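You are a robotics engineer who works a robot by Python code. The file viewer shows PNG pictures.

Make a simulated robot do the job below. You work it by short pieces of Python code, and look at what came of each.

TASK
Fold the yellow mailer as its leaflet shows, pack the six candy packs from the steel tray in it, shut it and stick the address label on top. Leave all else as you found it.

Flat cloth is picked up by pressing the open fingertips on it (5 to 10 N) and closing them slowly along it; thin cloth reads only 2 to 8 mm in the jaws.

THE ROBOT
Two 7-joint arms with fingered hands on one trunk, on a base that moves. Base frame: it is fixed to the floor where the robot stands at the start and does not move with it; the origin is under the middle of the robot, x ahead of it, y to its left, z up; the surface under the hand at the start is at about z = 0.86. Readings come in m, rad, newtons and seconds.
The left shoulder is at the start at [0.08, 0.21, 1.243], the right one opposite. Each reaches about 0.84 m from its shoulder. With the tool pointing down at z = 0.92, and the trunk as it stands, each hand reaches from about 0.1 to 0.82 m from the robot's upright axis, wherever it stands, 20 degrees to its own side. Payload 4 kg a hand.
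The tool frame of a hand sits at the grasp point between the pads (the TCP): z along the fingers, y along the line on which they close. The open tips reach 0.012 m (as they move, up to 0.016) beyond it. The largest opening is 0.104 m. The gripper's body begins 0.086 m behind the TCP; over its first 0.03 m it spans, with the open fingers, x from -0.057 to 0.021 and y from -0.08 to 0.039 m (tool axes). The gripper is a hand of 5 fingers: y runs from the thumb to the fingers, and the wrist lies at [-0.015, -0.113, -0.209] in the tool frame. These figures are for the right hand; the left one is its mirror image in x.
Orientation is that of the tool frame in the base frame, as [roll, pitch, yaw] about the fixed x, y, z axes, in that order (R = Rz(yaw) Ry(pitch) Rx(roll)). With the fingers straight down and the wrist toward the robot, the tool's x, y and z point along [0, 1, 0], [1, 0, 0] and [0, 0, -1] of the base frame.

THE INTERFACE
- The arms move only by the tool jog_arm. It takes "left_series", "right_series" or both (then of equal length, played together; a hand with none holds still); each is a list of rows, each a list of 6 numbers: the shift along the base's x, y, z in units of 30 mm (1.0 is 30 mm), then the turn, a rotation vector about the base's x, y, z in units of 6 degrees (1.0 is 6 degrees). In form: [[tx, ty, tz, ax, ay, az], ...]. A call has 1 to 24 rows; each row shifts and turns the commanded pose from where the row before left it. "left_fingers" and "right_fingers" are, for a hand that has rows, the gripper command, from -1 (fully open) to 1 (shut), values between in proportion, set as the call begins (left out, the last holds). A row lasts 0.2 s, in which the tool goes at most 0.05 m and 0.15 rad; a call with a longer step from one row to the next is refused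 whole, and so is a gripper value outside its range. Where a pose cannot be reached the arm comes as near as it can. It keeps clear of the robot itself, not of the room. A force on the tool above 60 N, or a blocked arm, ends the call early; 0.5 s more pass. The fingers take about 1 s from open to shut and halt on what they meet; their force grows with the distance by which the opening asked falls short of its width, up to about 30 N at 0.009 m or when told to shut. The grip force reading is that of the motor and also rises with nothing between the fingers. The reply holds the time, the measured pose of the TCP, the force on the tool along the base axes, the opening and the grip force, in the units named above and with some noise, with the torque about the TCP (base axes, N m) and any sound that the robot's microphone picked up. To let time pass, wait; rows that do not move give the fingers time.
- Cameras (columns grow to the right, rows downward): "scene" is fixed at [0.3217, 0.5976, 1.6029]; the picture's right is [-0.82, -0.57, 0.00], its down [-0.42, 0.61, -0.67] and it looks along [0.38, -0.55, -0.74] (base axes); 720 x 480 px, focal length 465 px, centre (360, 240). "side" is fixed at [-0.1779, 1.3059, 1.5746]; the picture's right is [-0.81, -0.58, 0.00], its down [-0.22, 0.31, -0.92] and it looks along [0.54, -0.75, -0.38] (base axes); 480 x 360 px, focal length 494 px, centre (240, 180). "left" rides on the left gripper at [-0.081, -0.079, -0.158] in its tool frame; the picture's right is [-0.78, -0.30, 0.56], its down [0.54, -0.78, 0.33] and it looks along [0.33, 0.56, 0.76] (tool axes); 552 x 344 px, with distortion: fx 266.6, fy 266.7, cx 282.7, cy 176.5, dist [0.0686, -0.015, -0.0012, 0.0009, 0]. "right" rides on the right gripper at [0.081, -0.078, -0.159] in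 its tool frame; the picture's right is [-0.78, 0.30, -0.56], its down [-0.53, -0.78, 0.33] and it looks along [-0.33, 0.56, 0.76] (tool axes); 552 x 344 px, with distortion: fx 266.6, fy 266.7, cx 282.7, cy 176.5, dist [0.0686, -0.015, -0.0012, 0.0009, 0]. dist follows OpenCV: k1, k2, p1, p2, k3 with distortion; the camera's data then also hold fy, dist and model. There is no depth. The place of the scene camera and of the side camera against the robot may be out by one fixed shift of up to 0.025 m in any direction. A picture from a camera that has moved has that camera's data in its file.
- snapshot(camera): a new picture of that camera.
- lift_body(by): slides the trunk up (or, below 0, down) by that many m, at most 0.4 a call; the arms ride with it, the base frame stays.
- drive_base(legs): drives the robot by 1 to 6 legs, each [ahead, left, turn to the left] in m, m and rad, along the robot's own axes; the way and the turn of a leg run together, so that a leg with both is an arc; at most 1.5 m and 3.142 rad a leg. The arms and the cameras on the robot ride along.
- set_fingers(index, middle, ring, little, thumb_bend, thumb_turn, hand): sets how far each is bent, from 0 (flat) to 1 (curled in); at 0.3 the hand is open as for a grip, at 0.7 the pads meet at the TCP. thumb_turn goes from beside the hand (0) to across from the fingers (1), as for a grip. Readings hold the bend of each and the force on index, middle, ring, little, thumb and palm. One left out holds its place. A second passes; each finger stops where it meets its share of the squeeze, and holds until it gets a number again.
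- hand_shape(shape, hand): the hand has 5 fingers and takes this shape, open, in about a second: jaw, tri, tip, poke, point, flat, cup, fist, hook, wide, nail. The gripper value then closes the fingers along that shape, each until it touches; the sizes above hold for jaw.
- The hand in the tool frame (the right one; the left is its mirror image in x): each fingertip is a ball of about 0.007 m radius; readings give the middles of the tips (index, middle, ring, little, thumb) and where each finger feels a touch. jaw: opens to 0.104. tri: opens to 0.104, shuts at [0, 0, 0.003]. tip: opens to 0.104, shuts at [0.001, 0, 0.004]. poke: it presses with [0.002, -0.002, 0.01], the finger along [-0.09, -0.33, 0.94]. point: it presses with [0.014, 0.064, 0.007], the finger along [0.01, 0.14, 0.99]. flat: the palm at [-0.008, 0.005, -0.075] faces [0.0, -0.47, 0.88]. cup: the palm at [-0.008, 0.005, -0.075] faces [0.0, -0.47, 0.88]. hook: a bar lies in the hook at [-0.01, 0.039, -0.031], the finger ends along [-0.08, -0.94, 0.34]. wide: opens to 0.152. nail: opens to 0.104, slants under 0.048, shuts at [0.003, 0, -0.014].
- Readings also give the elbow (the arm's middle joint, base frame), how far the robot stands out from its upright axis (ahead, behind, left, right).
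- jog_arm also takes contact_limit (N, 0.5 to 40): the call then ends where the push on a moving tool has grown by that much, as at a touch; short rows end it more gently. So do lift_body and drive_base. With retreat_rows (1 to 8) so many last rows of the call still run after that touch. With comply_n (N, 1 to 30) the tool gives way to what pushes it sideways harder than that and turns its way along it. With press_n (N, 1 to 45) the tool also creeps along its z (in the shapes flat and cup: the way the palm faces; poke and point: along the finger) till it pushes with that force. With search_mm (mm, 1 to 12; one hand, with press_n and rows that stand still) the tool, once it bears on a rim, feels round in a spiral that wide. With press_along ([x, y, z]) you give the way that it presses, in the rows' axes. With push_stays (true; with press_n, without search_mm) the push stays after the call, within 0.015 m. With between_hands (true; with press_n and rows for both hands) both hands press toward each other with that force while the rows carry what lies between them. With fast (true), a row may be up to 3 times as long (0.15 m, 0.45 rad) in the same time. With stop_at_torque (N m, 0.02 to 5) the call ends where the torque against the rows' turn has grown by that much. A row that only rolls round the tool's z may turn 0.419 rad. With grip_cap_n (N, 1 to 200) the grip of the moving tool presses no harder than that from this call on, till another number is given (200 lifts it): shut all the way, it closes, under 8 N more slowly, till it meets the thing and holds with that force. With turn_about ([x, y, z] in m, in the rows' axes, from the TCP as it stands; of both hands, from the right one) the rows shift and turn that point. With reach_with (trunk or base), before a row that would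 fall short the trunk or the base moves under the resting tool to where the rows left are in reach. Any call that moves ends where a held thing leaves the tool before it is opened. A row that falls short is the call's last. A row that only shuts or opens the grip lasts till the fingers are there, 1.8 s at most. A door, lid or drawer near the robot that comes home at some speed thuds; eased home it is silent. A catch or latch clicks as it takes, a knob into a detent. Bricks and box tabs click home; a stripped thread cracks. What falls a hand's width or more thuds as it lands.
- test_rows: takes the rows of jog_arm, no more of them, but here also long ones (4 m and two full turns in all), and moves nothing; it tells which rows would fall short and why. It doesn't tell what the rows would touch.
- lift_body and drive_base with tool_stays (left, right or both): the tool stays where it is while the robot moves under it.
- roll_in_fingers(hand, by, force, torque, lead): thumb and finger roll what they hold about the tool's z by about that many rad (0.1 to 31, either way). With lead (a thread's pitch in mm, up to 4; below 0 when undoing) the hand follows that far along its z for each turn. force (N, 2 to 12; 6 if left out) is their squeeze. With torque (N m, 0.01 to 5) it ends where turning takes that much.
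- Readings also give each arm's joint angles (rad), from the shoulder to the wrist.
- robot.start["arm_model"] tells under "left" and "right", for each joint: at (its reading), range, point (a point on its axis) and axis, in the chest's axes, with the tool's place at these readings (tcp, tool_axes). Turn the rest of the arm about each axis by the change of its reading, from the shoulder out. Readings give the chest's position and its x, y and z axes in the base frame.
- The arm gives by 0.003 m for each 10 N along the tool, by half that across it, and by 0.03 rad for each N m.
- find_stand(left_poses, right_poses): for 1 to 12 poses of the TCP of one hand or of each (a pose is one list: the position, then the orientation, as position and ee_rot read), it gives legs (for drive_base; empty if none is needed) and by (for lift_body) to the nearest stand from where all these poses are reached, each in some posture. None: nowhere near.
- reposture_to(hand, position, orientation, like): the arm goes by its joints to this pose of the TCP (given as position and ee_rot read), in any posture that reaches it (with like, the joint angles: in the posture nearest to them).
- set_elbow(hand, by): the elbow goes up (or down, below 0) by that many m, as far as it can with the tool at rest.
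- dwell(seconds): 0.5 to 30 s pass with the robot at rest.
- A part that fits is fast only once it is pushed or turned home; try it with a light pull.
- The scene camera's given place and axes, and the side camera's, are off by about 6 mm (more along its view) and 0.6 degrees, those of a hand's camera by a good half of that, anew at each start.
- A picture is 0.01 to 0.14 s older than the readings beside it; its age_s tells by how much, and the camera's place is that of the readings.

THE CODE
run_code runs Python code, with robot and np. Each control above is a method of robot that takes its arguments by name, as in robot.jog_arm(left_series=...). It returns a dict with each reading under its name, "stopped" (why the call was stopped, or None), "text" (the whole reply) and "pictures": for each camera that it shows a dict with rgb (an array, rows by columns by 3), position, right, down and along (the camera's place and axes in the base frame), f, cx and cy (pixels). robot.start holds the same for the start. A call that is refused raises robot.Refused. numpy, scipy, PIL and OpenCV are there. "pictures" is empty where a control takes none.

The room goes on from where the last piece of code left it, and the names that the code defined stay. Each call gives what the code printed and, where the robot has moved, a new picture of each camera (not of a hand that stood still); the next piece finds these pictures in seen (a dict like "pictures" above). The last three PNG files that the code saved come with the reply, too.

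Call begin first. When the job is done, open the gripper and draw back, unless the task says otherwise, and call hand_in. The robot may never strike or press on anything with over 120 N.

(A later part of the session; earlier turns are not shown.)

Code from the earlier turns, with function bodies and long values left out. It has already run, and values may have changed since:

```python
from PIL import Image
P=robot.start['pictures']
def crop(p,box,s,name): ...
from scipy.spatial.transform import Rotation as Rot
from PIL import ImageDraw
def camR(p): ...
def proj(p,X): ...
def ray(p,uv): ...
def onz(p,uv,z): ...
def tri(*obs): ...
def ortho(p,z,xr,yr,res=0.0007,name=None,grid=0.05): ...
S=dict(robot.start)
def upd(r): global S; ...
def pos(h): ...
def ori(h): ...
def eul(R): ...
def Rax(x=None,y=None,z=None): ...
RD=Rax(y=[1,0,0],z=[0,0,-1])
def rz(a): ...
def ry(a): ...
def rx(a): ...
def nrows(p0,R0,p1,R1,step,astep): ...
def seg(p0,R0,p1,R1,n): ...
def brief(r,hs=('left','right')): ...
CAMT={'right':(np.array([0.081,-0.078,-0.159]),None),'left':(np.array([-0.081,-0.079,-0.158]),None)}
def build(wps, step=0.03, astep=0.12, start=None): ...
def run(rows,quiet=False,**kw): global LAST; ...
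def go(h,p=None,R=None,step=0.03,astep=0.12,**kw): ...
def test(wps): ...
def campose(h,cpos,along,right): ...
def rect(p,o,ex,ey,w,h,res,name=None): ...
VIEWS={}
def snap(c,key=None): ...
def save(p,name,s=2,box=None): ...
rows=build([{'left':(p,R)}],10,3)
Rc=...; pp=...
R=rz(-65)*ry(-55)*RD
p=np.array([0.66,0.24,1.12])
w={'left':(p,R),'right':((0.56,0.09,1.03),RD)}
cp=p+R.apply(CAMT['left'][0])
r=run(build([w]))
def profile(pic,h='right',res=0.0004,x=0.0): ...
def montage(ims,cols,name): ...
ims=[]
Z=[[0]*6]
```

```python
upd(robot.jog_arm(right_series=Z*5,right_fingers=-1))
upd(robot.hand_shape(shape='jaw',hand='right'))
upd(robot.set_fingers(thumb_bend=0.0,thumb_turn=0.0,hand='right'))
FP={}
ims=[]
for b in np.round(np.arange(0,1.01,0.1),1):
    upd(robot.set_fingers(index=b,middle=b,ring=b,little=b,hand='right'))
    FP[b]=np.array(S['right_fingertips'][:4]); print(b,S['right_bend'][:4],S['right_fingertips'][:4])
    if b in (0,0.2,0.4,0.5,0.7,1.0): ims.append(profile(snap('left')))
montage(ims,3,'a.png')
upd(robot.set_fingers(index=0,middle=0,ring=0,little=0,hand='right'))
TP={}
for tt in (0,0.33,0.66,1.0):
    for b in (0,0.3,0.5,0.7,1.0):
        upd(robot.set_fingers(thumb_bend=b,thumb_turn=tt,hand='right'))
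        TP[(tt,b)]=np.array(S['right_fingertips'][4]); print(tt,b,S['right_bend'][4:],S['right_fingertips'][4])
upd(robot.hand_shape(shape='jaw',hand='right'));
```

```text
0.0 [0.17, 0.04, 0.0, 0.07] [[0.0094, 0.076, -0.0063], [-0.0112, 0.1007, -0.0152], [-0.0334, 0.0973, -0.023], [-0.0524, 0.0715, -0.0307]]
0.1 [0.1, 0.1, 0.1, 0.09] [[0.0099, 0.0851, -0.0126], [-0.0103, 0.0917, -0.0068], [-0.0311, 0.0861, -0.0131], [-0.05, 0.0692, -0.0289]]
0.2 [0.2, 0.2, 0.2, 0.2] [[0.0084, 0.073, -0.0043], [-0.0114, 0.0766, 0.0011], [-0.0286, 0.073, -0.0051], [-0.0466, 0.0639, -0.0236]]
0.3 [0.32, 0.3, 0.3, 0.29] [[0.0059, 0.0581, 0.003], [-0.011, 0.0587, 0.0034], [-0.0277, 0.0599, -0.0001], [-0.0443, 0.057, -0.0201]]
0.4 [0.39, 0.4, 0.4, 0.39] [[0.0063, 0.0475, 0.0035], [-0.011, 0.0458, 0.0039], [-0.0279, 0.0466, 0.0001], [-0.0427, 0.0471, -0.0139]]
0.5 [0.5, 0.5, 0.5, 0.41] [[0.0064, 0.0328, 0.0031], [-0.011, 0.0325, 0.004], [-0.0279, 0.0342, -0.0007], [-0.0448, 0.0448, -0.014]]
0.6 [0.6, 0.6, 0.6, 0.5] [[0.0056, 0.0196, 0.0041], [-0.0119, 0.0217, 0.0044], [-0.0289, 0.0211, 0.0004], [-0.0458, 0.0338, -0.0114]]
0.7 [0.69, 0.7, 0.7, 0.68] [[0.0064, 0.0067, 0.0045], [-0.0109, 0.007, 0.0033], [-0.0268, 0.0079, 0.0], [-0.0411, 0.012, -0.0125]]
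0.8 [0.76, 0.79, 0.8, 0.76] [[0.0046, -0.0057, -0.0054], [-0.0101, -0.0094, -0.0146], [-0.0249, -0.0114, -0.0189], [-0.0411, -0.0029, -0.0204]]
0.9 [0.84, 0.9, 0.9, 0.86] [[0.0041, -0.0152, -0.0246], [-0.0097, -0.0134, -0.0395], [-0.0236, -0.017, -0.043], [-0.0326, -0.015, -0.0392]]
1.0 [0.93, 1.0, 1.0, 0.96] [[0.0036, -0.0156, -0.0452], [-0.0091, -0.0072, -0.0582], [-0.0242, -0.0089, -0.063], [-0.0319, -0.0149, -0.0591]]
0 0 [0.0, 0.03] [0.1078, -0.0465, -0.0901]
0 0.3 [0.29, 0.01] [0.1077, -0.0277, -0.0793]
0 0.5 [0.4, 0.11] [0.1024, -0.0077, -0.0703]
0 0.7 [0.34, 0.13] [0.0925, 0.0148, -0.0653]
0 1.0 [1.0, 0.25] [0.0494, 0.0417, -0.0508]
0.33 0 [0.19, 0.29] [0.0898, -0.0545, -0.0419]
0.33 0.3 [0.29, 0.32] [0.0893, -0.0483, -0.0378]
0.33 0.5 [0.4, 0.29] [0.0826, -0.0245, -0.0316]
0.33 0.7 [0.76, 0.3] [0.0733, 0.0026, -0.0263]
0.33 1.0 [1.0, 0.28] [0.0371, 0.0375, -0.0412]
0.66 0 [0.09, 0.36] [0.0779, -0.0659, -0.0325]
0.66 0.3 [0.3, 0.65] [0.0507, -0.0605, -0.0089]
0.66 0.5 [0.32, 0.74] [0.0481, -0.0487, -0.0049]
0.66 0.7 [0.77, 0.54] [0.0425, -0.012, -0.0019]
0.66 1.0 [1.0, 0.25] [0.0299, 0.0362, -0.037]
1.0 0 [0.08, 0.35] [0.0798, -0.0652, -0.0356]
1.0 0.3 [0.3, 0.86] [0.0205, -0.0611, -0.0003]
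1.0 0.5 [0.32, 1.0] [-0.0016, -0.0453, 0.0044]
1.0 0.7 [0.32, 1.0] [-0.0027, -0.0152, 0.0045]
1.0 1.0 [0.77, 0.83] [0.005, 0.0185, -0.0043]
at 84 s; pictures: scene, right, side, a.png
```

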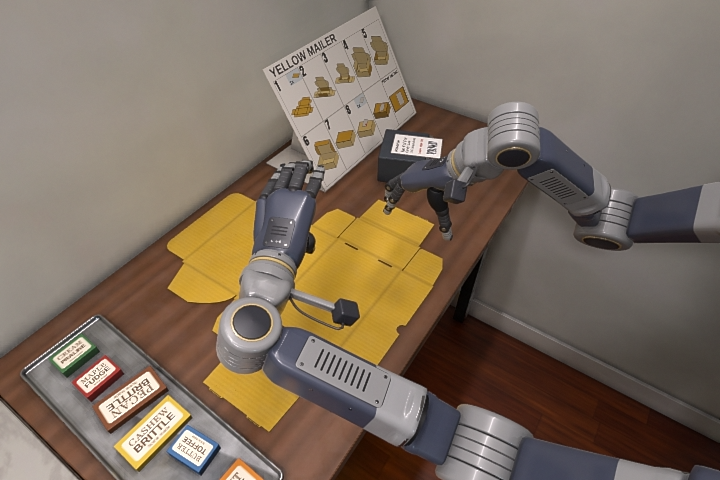

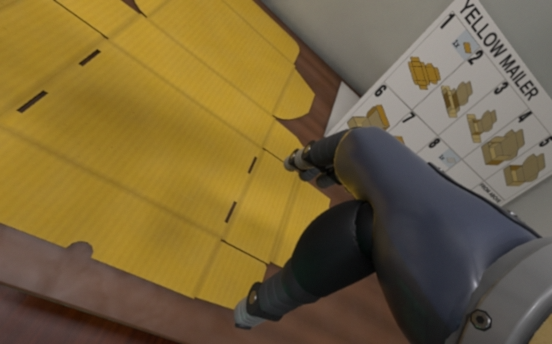

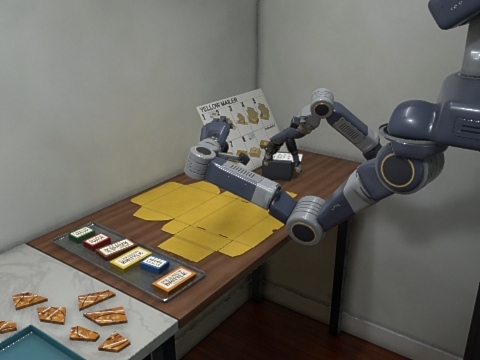

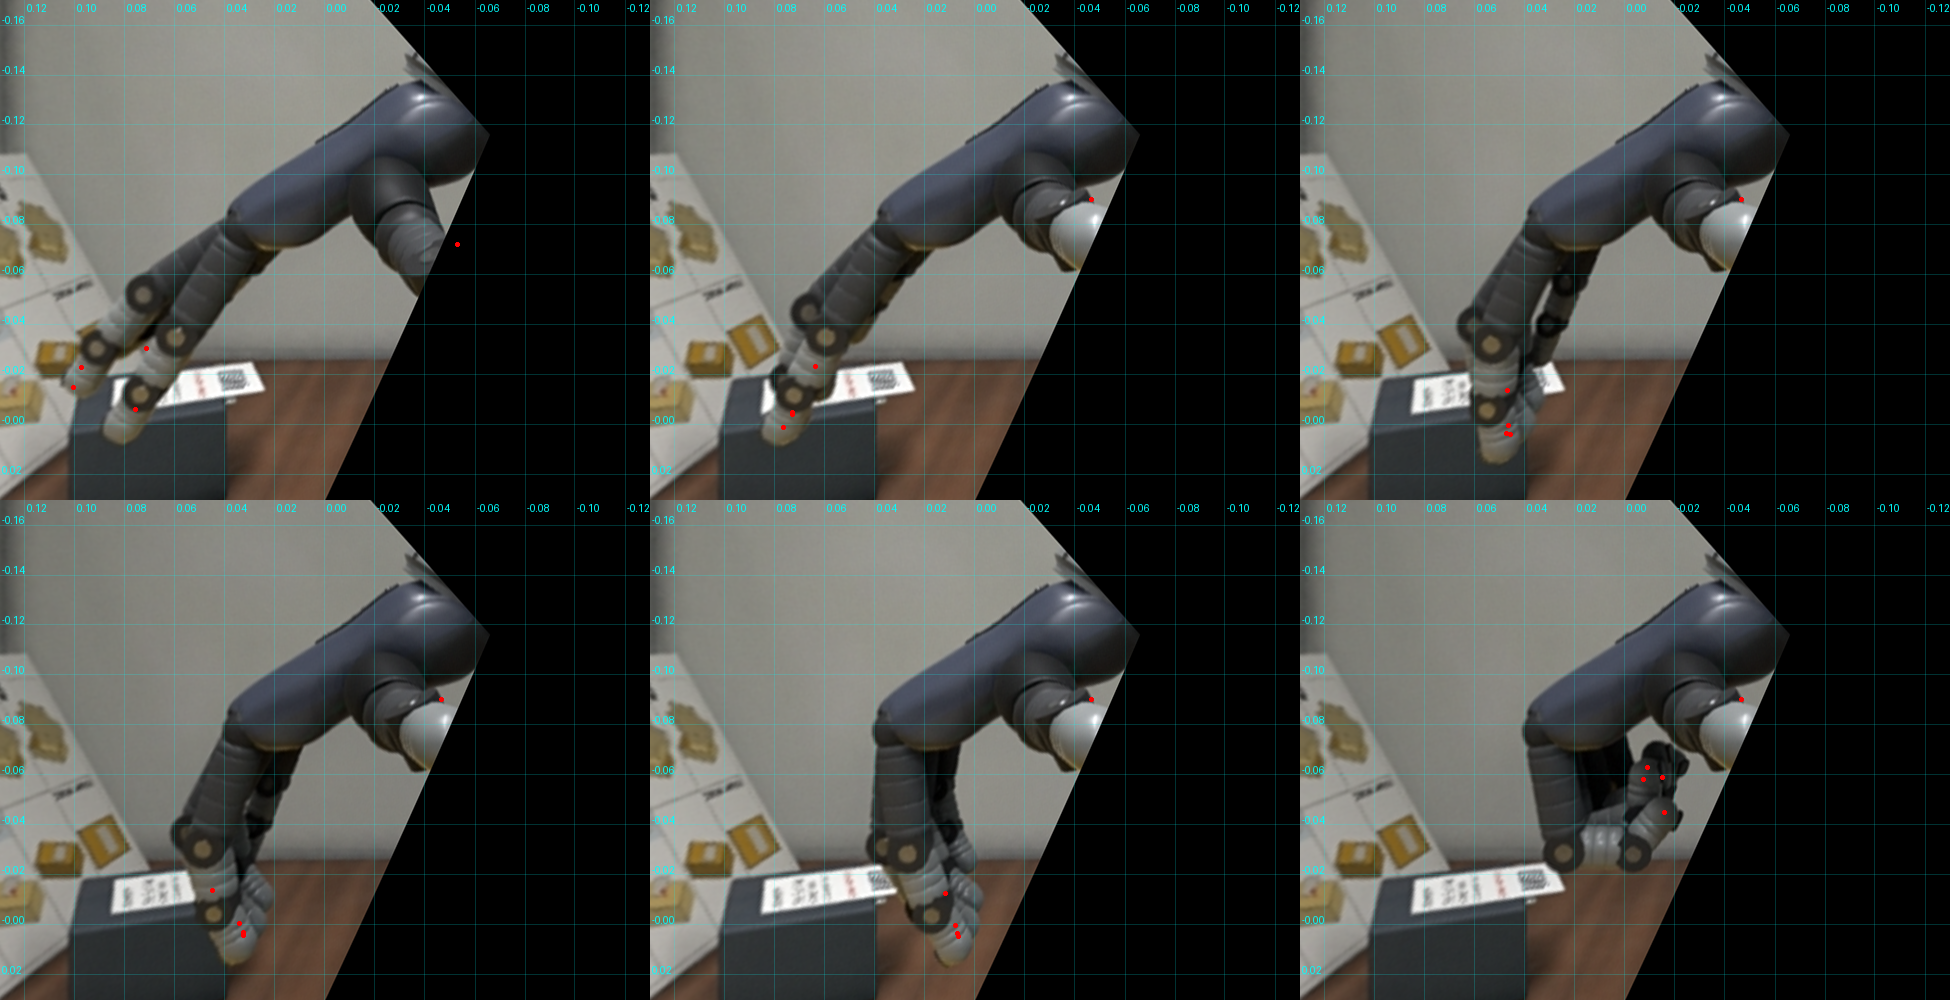

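```python
def tips(h): return pos(h)+ori(h).apply(np.array(S[h+'_fingertips']))
r=run(build([{'left':((0.58,0.40,1.05),rz(-20)*RD),'right':((0.56,-0.10,0.90),RD)}]))
save(snap('left','L1'),'a.png',2)
upd(robot.hand_shape(shape='poke',hand='right'))
r=go('right',(0.54,-0.10,0.885),RD,quiet=True)
r=go('right',(0.54,-0.10,0.86),RD,step=0.002,contact_limit=2)
print(r['text']); print(tips('right'))
r=upd(robot.dwell(seconds=1)); brief(r,('right',)); print(tips('right')[0])
r=go('right',(0.54,-0.10,0.89),RD,quiet=True)
r=go('right',(0.62,0.04,0.885),RD,quiet=True)
r=go('right',(0.62,0.04,0.86),RD,step=0.002,contact_limit=2)
r=upd(robot.dwell(seconds=1)); brief(r,('right',)); print(tips('right')[0])
r=go('right',(0.62,0.04,0.92),RD,quiet=True)
```

```text
t 86.9 stopped: None
  left [0.5791, 0.4006, 1.0508] [180.0, 0.1, 70.1] F [0.2, 0.0, -0.1] w 0.1036 ff [0.0, 0.0, 0.0, 0.0, 0.1, 0.0]
  right [0.5594, -0.0982, 0.9009] [180.0, 0.1, 90.1] F [-0.2, -0.1, -0.4] w 0.0977 ff [0.1, 0.1, 0.0, 0.0, 0.1, 0.0]
t 92.3 stopped: stopped in row 8 (right hand): the force on the tool changed by as much as was asked; the commanded pose now lies on the row's line, as far along as the tool got
  right [0.5395, -0.1002, 0.8707] [-179.8, -0.1, 89.7] F [0.0, 0.4, 1.0] w 0.0 ff [1.3, 0.0, 0.0, 0.0, 0.0, 0.1]
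   >> right_touch: [[0.0045, 0.0054, 0.0115], -, -, -, -]
t: 92.3
left_position: [0.5793, 0.4003, 1.0507]
left_ee_rot: [3.139, 0.002, 1.222]
left_ft_force: [-0.2, 0.2, 0.4]
left_moment: [0.01, 0.03, 0.03]
left_gripper_width: 0.1036
left_grasp_force: 0.0
left_shape: jaw
left_bend: [0.3, 0.3, 0.3, 0.3, 0.3, 0.97]
left_finger forces: [0.0, 0.0, 0.0, 0.1, 0.0, 0.1]
left_fingertips: [[-0.006, 0.0586, 0.0029], [0.0111, 0.0589, 0.0042], [0.0281, 0.0597, -0.0001], [0.0431, 0.0573, -0.0192], [0.0008, -0.0587, 0.0019]]
left_joint angles: [0.04, 0.84, 0.08, 1.564, 0.22, -1.803, -0.342]
left_elbow: [0.289, 0.4197, 1.027]
right_position: [0.5395, -0.1002, 0.8707]
right_ee_rot: [-3.138, -0.002, 1.565]
right_ft_force: [0.0, 0.4, 1.0]
right_moment: [-0.02, 0.01, 0.0]
right_gripper_width: 0.0
right_grasp_force: 0.2
right_shape: poke
right_bend: [0.7, 0.93, 0.95, 0.96, 1.0, 1.0]
right_finger forces: [1.3, 0.0, 0.0, 0.0, 0.0, 0.1]
right_fingertips: [[0.0018, 0.0018, 0.0042], [-0.0091, -0.0041, -0.0476], [-0.0248, -0.0071, -0.0556], [-0.0372, -0.0082, -0.0615], [0.0062, -0.0029, -0.0413]]
right_touch: [[0.0045, 0.0054, 0.0115], -, -, -, -]
right_joint angles: [0.881, 0.466, -0.775, 1.573, 0.368, -1.255, -0.044]
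right_elbow: [0.1482, -0.109, 0.969]
right joints allow a turn about the tool's z of: [3.142, -2.443]
trunk travel left (down, up): [-0.617, 0.223]
robot x, y, heading: [-0.0013, 0.2042, 0.002]
stands out: [0.658, 0.27, 0.291, 0.372]
chest position: [0.0038, 0.2047, 1.2424]
chest axes: [[1.0, -0.0002, -0.0026], [0.0002, 1.0, 0.0004], [0.0026, -0.0004, 1.0]]
stopped in row 8 (right hand): the force on the tool changed by as much as was asked; the commanded pose now lies on the row's line, as far along as the tool got
[[ 0.54129535 -0.09840197  0.86649717]
 [ 0.5355178  -0.10937228  0.91829613]
 [ 0.53245552 -0.12507079  0.92627544]
 [ 0.5313048  -0.13747611  0.93215454]
 [ 0.5367839  -0.09406679  0.91202247]]
t 93.3 stopped: None
  right [0.5394, -0.1002, 0.8705] [-179.8, -0.1, 89.7] F [-0.3, 0.1, 0.4] w 0.0 ff [0.1, 0.1, 0.1, 0.0, 0.0, 0.0]
[ 0.54080037 -0.09840248  0.86769859]
t 97.7 stopped: stopped in row 7 (right hand): the force on the tool changed by as much as was asked; the commanded pose now lies on the row's line, as far along as the tool got
  right [0.6219, 0.0388, 0.8741] [-179.9, 0.2, 90.3] F [-0.3, -0.4, 0.2] w 0.0 ff [0.4, 0.0, 0.1, 0.0, 0.1, 0.0]
   >> right_touch: [[0.0048, 0.0035, 0.0106], -, -, -, -]
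t 98.7 stopped: None
  right [0.622, 0.0384, 0.8741] [-179.9, 0.2, 90.3] F [-0.1, -0.2, 0.1] w 0.0 ff [0.0, 0.1, 0.1, 0.1, 0.0, 0.0]
[0.6215805  0.04128945 0.87129195]
at 100 s; pictures: scene, right, left, side, a.png
```

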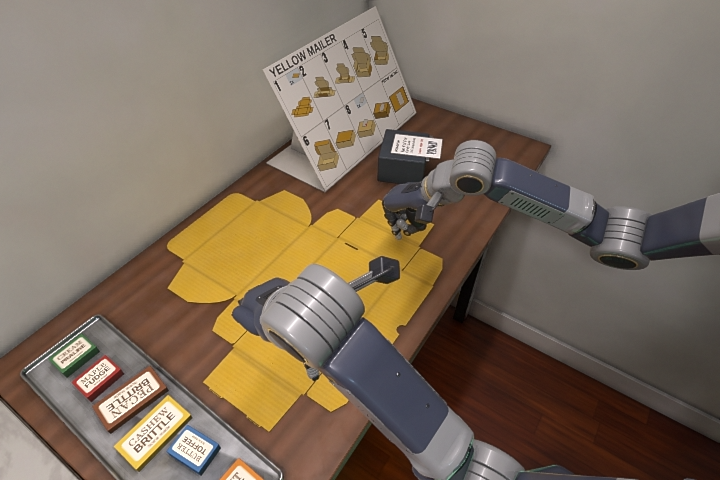

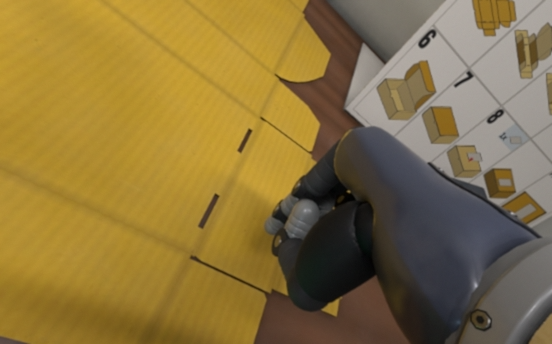

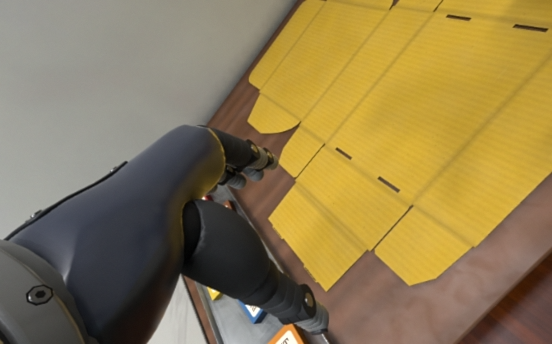

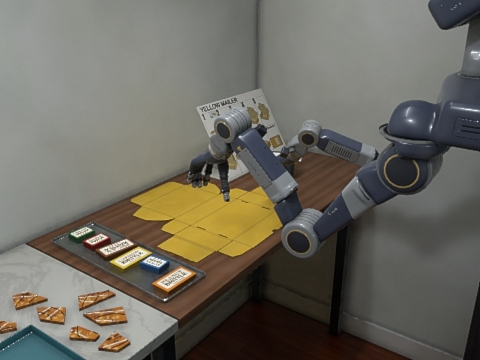

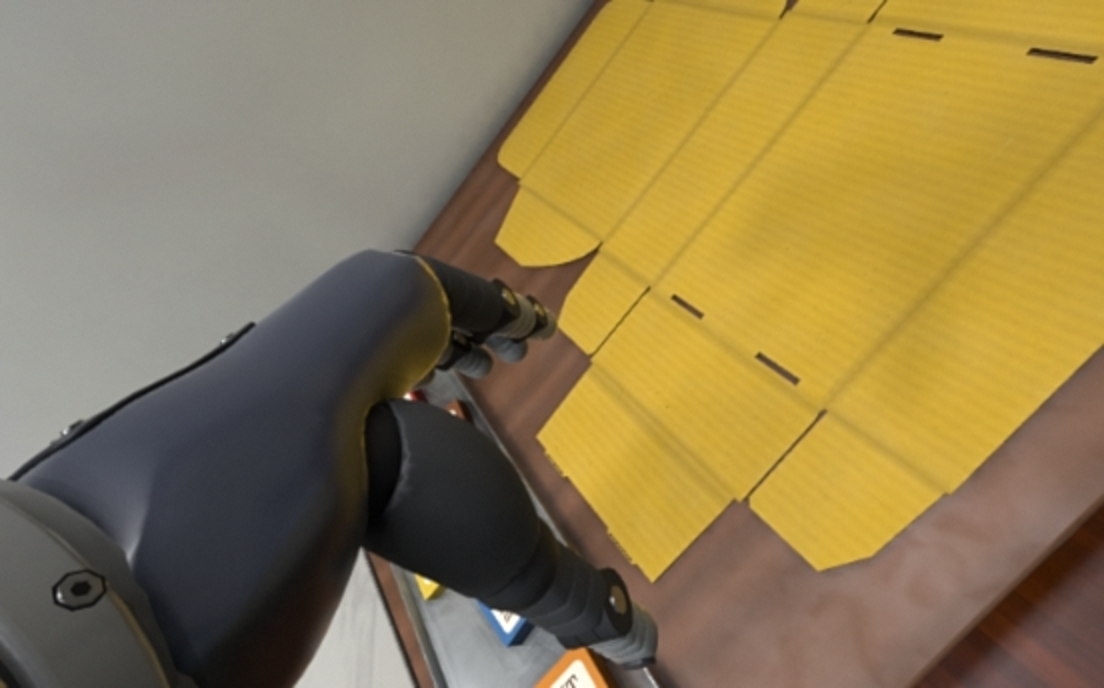

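```python
upd(robot.hand_shape(shape='jaw',hand='right'))
r=run(build([{'right':((0.58,-0.02,1.02),rz(10)*RD)}]),quiet=True)
snap('right','R1');snap('left','L2')
r=run(build([{'right':((0.72,0.02,1.02),rz(-10)*RD),'left':((0.72,0.38,1.02),rz(10)*RD)}]),quiet=True)
snap('right','R2');snap('left','L3')
r=run(build([{'right':((0.62,-0.05,1.12),rz(25)*ry(-10)*RD),'left':((0.62,0.45,1.12),rz(-25)*ry(-10)*RD)}]),quiet=True)
snap('right','R3');snap('left','L4')
r=run(build([{'right':((0.50,0.05,1.0),rz(-10)*ry(-15)*RD),'left':((0.50,0.35,1.0),rz(10)*ry(-15)*RD)}]),quiet=True)
snap('right','R4');snap('left','L5')
ims=[ortho(VIEWS[k],0.863,(0.48,1.06),(-0.1,0.5),0.0009) for k in ['R1','R2','R3','L2','L3','L4']]
montage(ims,3,'a.png')
ortho(VIEWS['R2'],0.863,(0.66,1.06),(-0.1,0.35),0.0003,'b.png',grid=0.02);
ortho(VIEWS['R1'],0.863,(0.48,0.84),(-0.1,0.35),0.0003,'c.png',grid=0.02);
```

```text
at 108 s; pictures: scene, right, left, side, b.png, c.png
```

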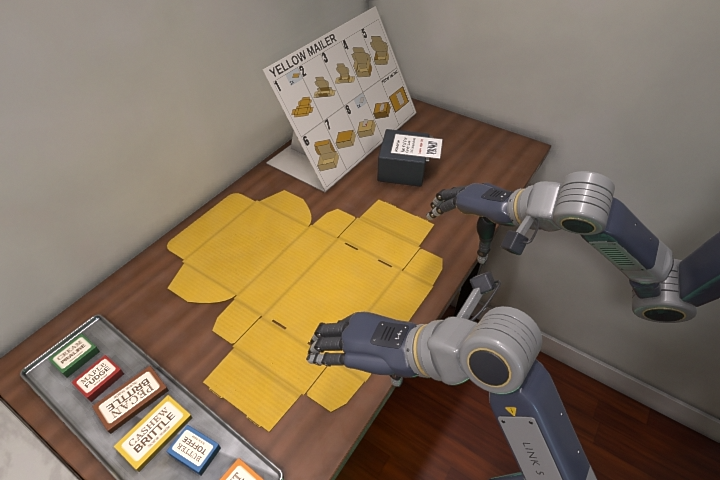

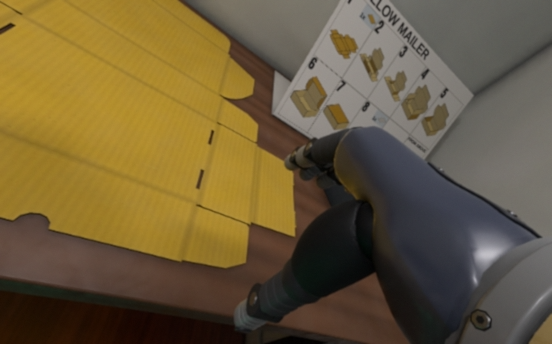

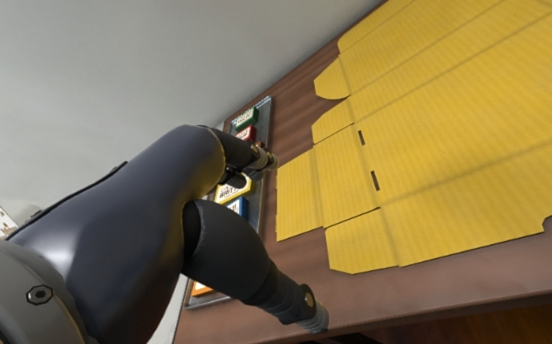

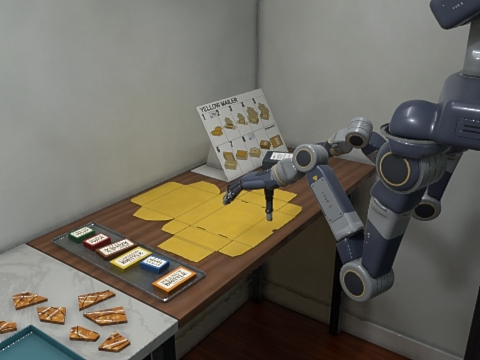

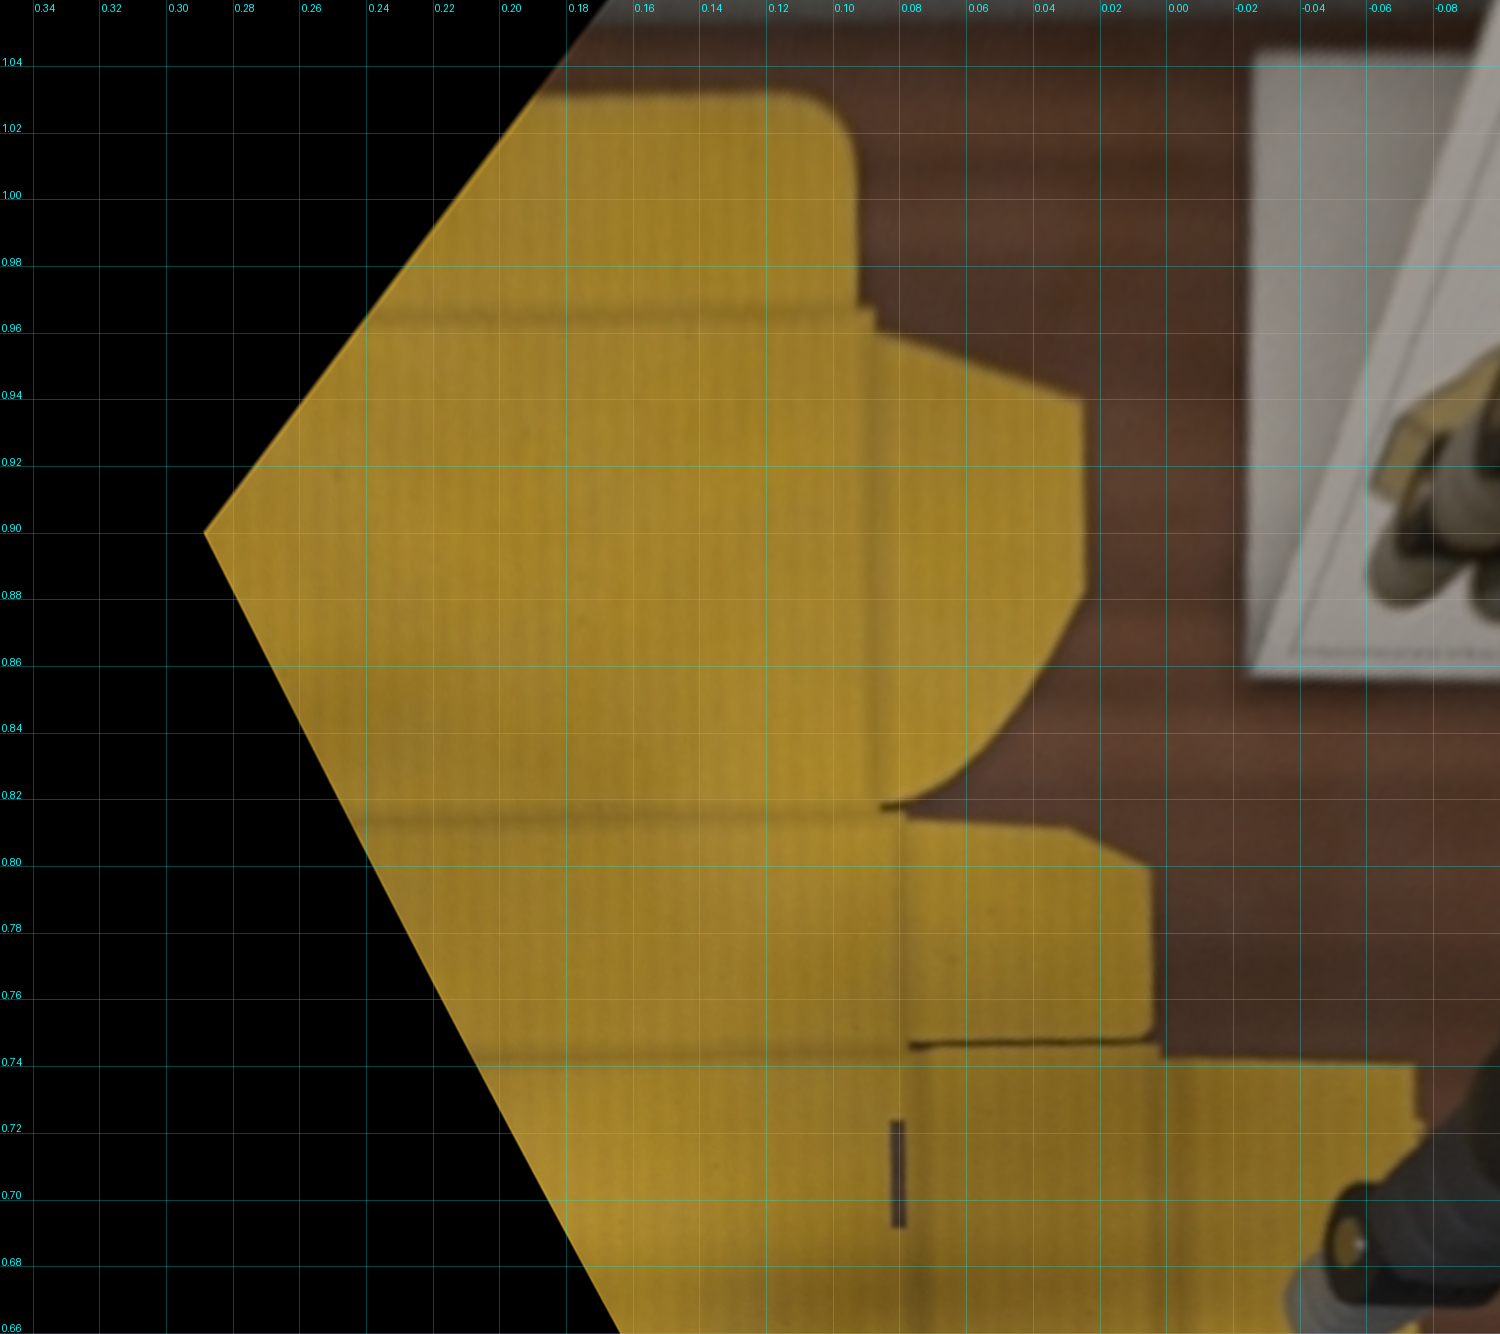

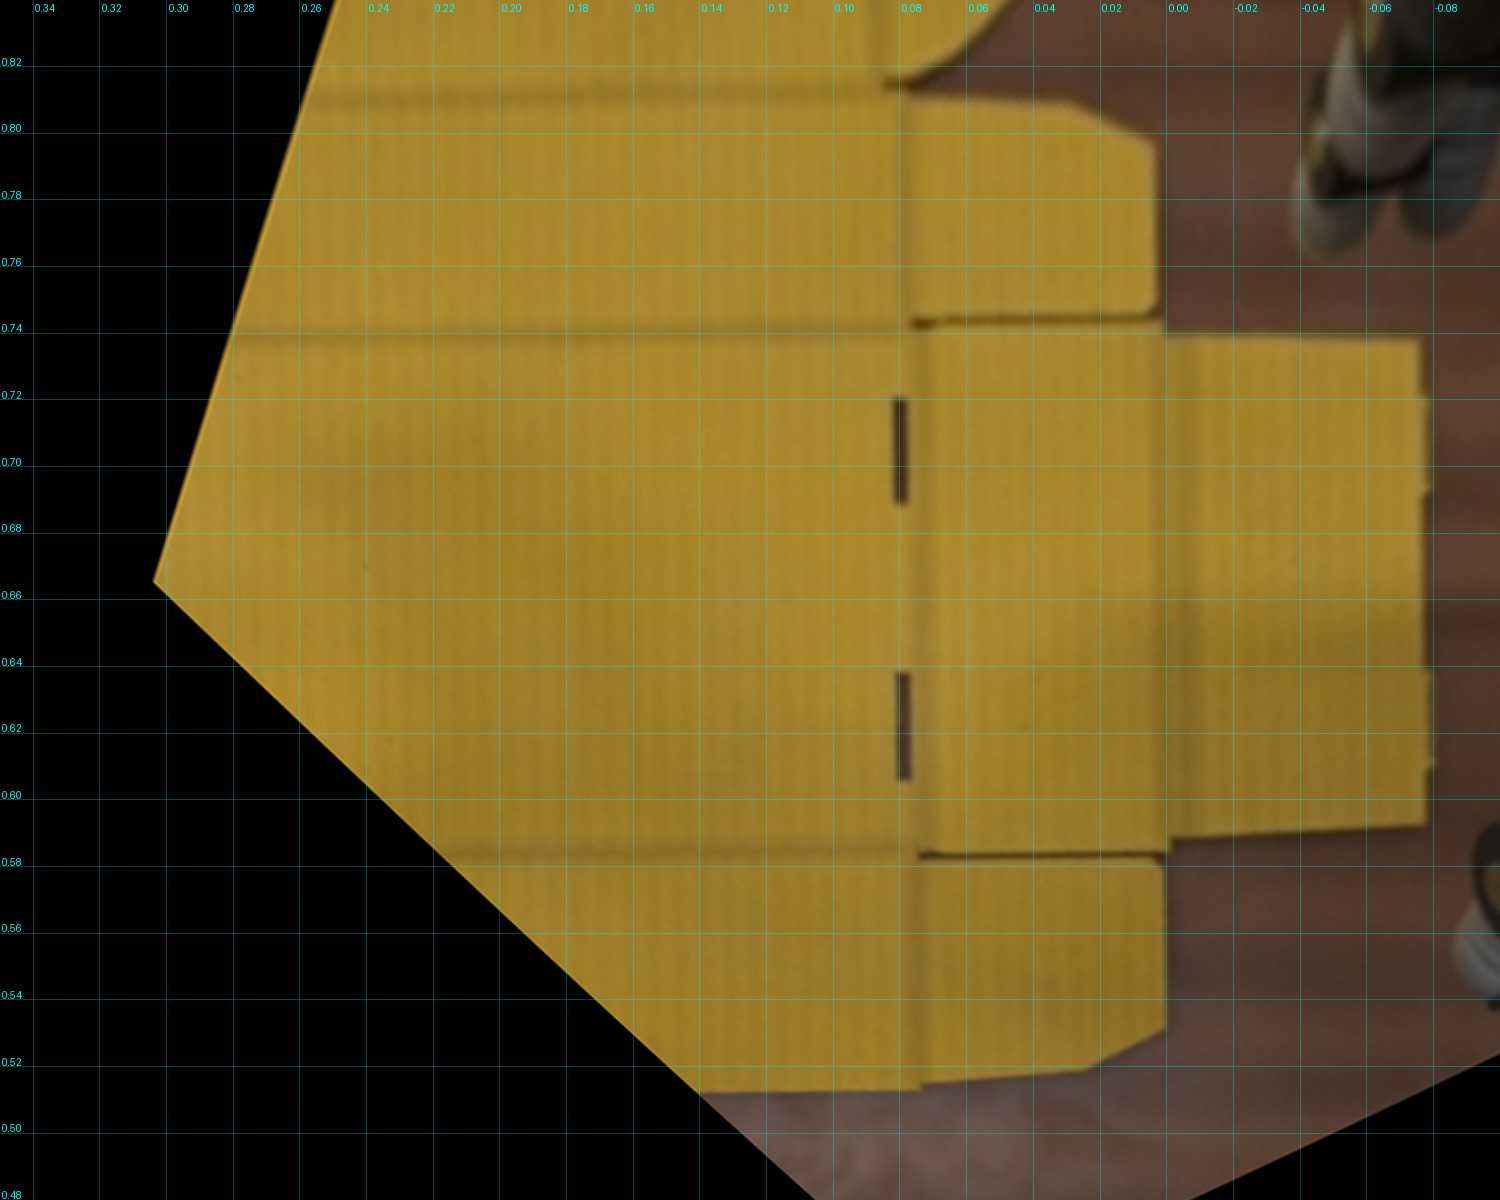

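```python
from scipy.optimize import least_squares
from scipy.ndimage import map_coordinates, gaussian_filter
VIEWS['S0']=P['scene'];VIEWS['D0']=P['side'];VIEWS['L0']=P['left'];VIEWS['R0']=P['right']
snap('scene','S1');snap('side','D1')
def camname(k): return {'S':'scene','D':'side','L':'left','R':'right'}[k[0]]
CORR={c:np.zeros(6) for c in ('scene','side','left','right')}
def fix(p,c,corr=None):
    d=CORR[c] if corr is None else corr
    q=dict(p); Rm=camR(p); U,_,Vt=np.linalg.svd(Rm); Rm=U@Vt
    q['position']=np.array(p['position'])+Rm.T@d[:3]
    Rn=Rot.from_rotvec(d[3:]).as_matrix()@Rm
    q['right'],q['down'],q['along']=Rn; return q
V0=np.array([[-0.151,0.02],[-0.151,0.12],  [-0.149,0.125],[-0.145,0.173],[-0.133,0.197],[-0.086,0.197],
 [-0.076,0.2],[-0.073,0.275],[-0.058,0.275],[-0.024,0.275],[0.024,0.275],[0.058,0.275],[0.073,0.275],[0.076,0.2],
 [0.086,0.197],[0.134,0.197],[0.146,0.173],[0.149,0.135],[0.22,0.176],[0.277,0.176],[0.297,0.115],[0.308,0.108],[0.35,0.108],[0.370,0.088],[0.370,0.0]])
EDG=[(0,1),(2,3),(3,4),(4,5),(6,7),(7,8),(9,10),(11,12),(12,13),(14,15),(15,16),(16,17),(18,19),(19,20),(21,22),(23,24)]
def yel(p):
    a=np.asarray(p['rgb'],float); return gaussian_filter(a[...,1]-a[...,2],0.5)
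YE={k:yel(v) for k,v in VIEWS.items()}
def l2w(b,uv,z=0.863):
    c,s=np.cos(b[2]),np.sin(b[2]); uv=np.atleast_2d(uv)
    return np.stack([b[0]+c*uv[:,0]-s*uv[:,1],b[1]+s*uv[:,0]+c*uv[:,1],np.full(len(uv),z)],1)
keys=['S0','S1','D0','D1','L0','L2','L3','L4','L5','R0','R1','R2','R3','R4']
b=np.array([0.664,0.199,0.008]); V=V0.copy()
CORR['scene'][:3]=camR(P['scene'])@np.array([0,0.014,0])
def collect(w):
    obs=[]
    for k in keys:
        q=fix(VIEWS[k],camname(k)); H,W=YE[k].shape
        for (i,j) in EDG:
            for sg in (1,-1):
                A=V[i]*[1,sg];B=V[j]*[1,sg]; L=np.linalg.norm(B-A); n=max(2,int(L/0.008))
                for t in (np.arange(n)+0.5)/n*0.8+0.1:
                    m=A+(B-A)*t; e=(B-A)/L; nn=np.array([-e[1],e[0]])*sg
                    u=proj(q,l2w(b,[m,m+e*0.002,m+nn*0.002]))
                    if not(8<u[0,0]<W-8 and 8<u[0,1]<H-8): continue
                    te=u[1]-u[0]; te/=np.linalg.norm(te); no=np.array([-te[1],te[0]])
                    if no@(u[2]-u[0])<0: no=-no
                    s=np.arange(-w,w+0.01,0.25); pr=map_coordinates(YE[k],[u[0,1]+s*no[1]-0.5,u[0,0]+s*no[0]-0.5],order=1)
                    a_,b_=pr[:3].mean(),pr[-3:].mean()
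                    if a_<b_: continue
                    if a_<65 or b_>25 or b_<4: continue
                    ii=np.argmax(pr<(a_+b_)/2)
                    s0=s[ii-1]+0.25*(pr[ii-1]-(a_+b_)/2)/(pr[ii-1]-pr[ii])
                    obs.append((k,i,j,sg,t,u[0]+s0*no,no))
    return obs
cams=['scene','side','left','right']
def unpack(x): return x[:3],{c:x[3+6*i:9+6*i] for i,c in enumerate(cams)},x[27:].reshape(-1,2)
for w in (8,6,4,4):
    obs=collect(w); G={}
    for k in keys:
        o=[a for a in obs if a[0]==k]
        if o: G[k]=[np.array([a[m] for a in o]) for m in range(1,7)]
    def res(x):
        b_,C,V_=unpack(x); out=[]
        for k,(i,j,sg,t,uv,no) in G.items():
            m=V_[i]+(V_[j]-V_[i])*t[:,None]; m=m*np.stack([np.ones(len(sg)),sg],1)
            out.append(((proj(fix(VIEWS[k],camname(k),C[camname(k)]),l2w(b_,m))-uv)*no).sum(1)/0.6/3)
        for c in cams: out.append(C[c]/np.array([0.015]*3+[0.01]*3 if c in('scene','side') else [0.002]*3+[0.005]*3))
        out.append((V_-V0).ravel()/0.003)
        return np.concatenate(out)
    sol=least_squares(res,np.r_[b,np.concatenate([CORR[c] for c in cams]),V.ravel()],loss='soft_l1',f_scale=0.5,x_scale=0.001)
    b,CORR,V=unpack(sol.x); print(w,len(obs),np.sqrt(np.mean(sol.fun[:len(obs)]**2))*1.8,{k:len(G[k][0]) for k in G})
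print(b); print({c:np.round(v,4).tolist() for c,v in CORR.items()}); print(np.round(V,4).tolist())
```

```text
8 1540 0.5021610445656132 {'S0': 183, 'S1': 182, 'D0': 132, 'D1': 107, 'L0': 140, 'L2': 106, 'L3': 53, 'L4': 123, 'L5': 94, 'R0': 58, 'R1': 88, 'R2': 52, 'R3': 128, 'R4': 94}
6 1564 0.26526679019147903 {'S0': 178, 'S1': 178, 'D0': 153, 'D1': 128, 'L0': 139, 'L2': 104, 'L3': 52, 'L4': 122, 'L5': 93, 'R0': 58, 'R1': 88, 'R2': 51, 'R3': 128, 'R4': 92}
4 1588 0.23064139984937965 {'S0': 177, 'S1': 177, 'D0': 169, 'D1': 143, 'L0': 139, 'L2': 103, 'L3': 52, 'L4': 121, 'L5': 93, 'R0': 58, 'R1': 87, 'R2': 51, 'R3': 126, 'R4': 92}
4 1627 0.23062494478293652 {'S0': 181, 'S1': 181, 'D0': 173, 'D1': 148, 'L0': 143, 'L2': 106, 'L3': 53, 'L4': 124, 'L5': 95, 'R0': 59, 'R1': 89, 'R2': 52, 'R3': 129, 'R4': 94}
[0.66593204 0.19588357 0.01017705]
{'scene': [-0.0098, 0.0156, -0.0022, -0.013, -0.0025, 0.0029], 'side': [-0.0126, 0.0077, -0.0012, 0.0004, 0.0063, 0.0032], 'left': [0.0015, -0.0001, 0.0026, -0.0064, -0.0004, 0.0037], 'right': [0.0017, 0.0006, -0.0001, -0.0061, -0.0011, -0.0058]}
[[-0.1512, 0.02], [-0.1516, 0.12], [-0.1494, 0.125], [-0.1458, 0.1707], [-0.1334, 0.1946], [-0.086, 0.1946], [-0.0765, 0.2], [-0.0734, 0.2737], [-0.058, 0.2737], [-0.024, 0.2737], [0.024, 0.2738], [0.058, 0.2738], [0.0733, 0.2737], [0.0762, 0.2], [0.086, 0.1948], [0.1335, 0.1946], [0.1457, 0.1718], [0.1489, 0.135], [0.22, 0.1759], [0.2768, 0.1761], [0.2983, 0.1154], [0.308, 0.108], [0.35, 0.1079], [0.3725, 0.088], [0.3725, 0.0]]
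at 108 s; pictures: none, as the robot has not moved
```

```python
from scipy.signal import find_peaks
def lprofile(k,axis,rng,other):
    q=fix(VIEWS[k],camname(k)); s=np.arange(*rng,0.0002); o=np.linspace(*other,25); Sg,O=np.meshgrid(s,o)
    uv=np.stack([Sg.ravel(),O.ravel()],1) if axis=='u' else np.stack([O.ravel(),Sg.ravel()],1)
    px=proj(q,l2w(b,uv)); g=np.asarray(q['rgb'],float)[...,:2].sum(2)
    pr=map_coordinates(g,[px[:,1]-0.5,px[:,0]-0.5],order=1,cval=np.nan).reshape(Sg.shape).mean(0)
    pr=gaussian_filter(pr,3); pk,_=find_peaks(-pr,prominence=5); return np.round(s[pk],4).tolist()
for k in ('R3','L4','S0'):
    print(k,'u',lprofile(k,'u',(-0.14,0.36),(-0.08,0.08)))
for k in ('R1','R2','R3','R4'):
    print(k,'v side',lprofile(k,'v',(-0.26,-0.1),(-0.015,0.015)),'ear',lprofile(k,'v',(-0.18,-0.1),(0.09,0.13)),'wing',lprofile(k,'v',(-0.16,-0.1),(0.22,0.27)),'slot',lprofile(k,'v',(-0.15,-0.1),(0.03,0.05)))
for k in ('L2','L5'):
    print(k,'v side',lprofile(k,'v',(0.1,0.26),(-0.015,0.015)),'ear',lprofile(k,'v',(0.1,0.18),(0.09,0.13)),'wing',lprofile(k,'v',(0.1,0.16),(0.22,0.27)),'slot',lprofile(k,'v',(0.1,0.15),(0.03,0.05)))
# table edge
for k in ('L0','R0','S0'): pass
q=fix(VIEWS['R3'],'right'); ortho(q,0.86,(0.42,1.08),(-0.2,0.5),0.0006,'a.png');
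q=fix(VIEWS['S0'],'scene'); ortho(q,0.86,(0.42,1.08),(-0.2,0.75),0.0006,'b.png');
```

```text
R3 u [0.0784, 0.1506, 0.304]
L4 u [0.0784, 0.1506, 0.3042]
S0 u [-0.0786, 0.0788, 0.1512, 0.3052]
R1 v side [-0.2026, -0.196, -0.1488, -0.1234, -0.1122, -0.1048] ear [-0.164, -0.1196] wing [-0.112] slot [-0.1414, -0.1172]
R2 v side [-0.2556, -0.2208, -0.2016, -0.195, -0.1232, -0.1048] ear [-0.1336, -0.1196] wing [-0.1398, -0.1248, -0.112] slot [-0.1244, -0.1172]
R3 v side [-0.202, -0.1954, -0.123, -0.1044] ear [-0.1192] wing [-0.112] slot [-0.1168]
R4 v side [-0.2024, -0.196, -0.1412, -0.1234, -0.1126, -0.1052] ear [-0.1196] wing [-0.1124] slot [-0.1174]
L2 v side [0.1096, 0.1228, 0.134, 0.1418, 0.1496, 0.1572, 0.1648, 0.1724, 0.18, 0.1956, 0.2024, 0.2136, 0.2216, 0.2442, 0.2518] ear [0.1198, 0.1306, 0.1462, 0.1612, 0.169, 0.1764] wing [0.112] slot [0.1164, 0.1232, 0.134, 0.1418]
L5 v side [0.1034, 0.1112, 0.124, 0.1352, 0.1432, 0.1504, 0.158, 0.1658, 0.1732, 0.181, 0.1964, 0.2032, 0.2142, 0.222, 0.245, 0.2524] ear [0.1044, 0.1116, 0.1208, 0.1316, 0.147, 0.1544, 0.1622, 0.1698] wing [0.113] slot [0.1038, 0.1176, 0.1244, 0.1352, 0.1428]
at 108 s; pictures: a.png, b.png
```

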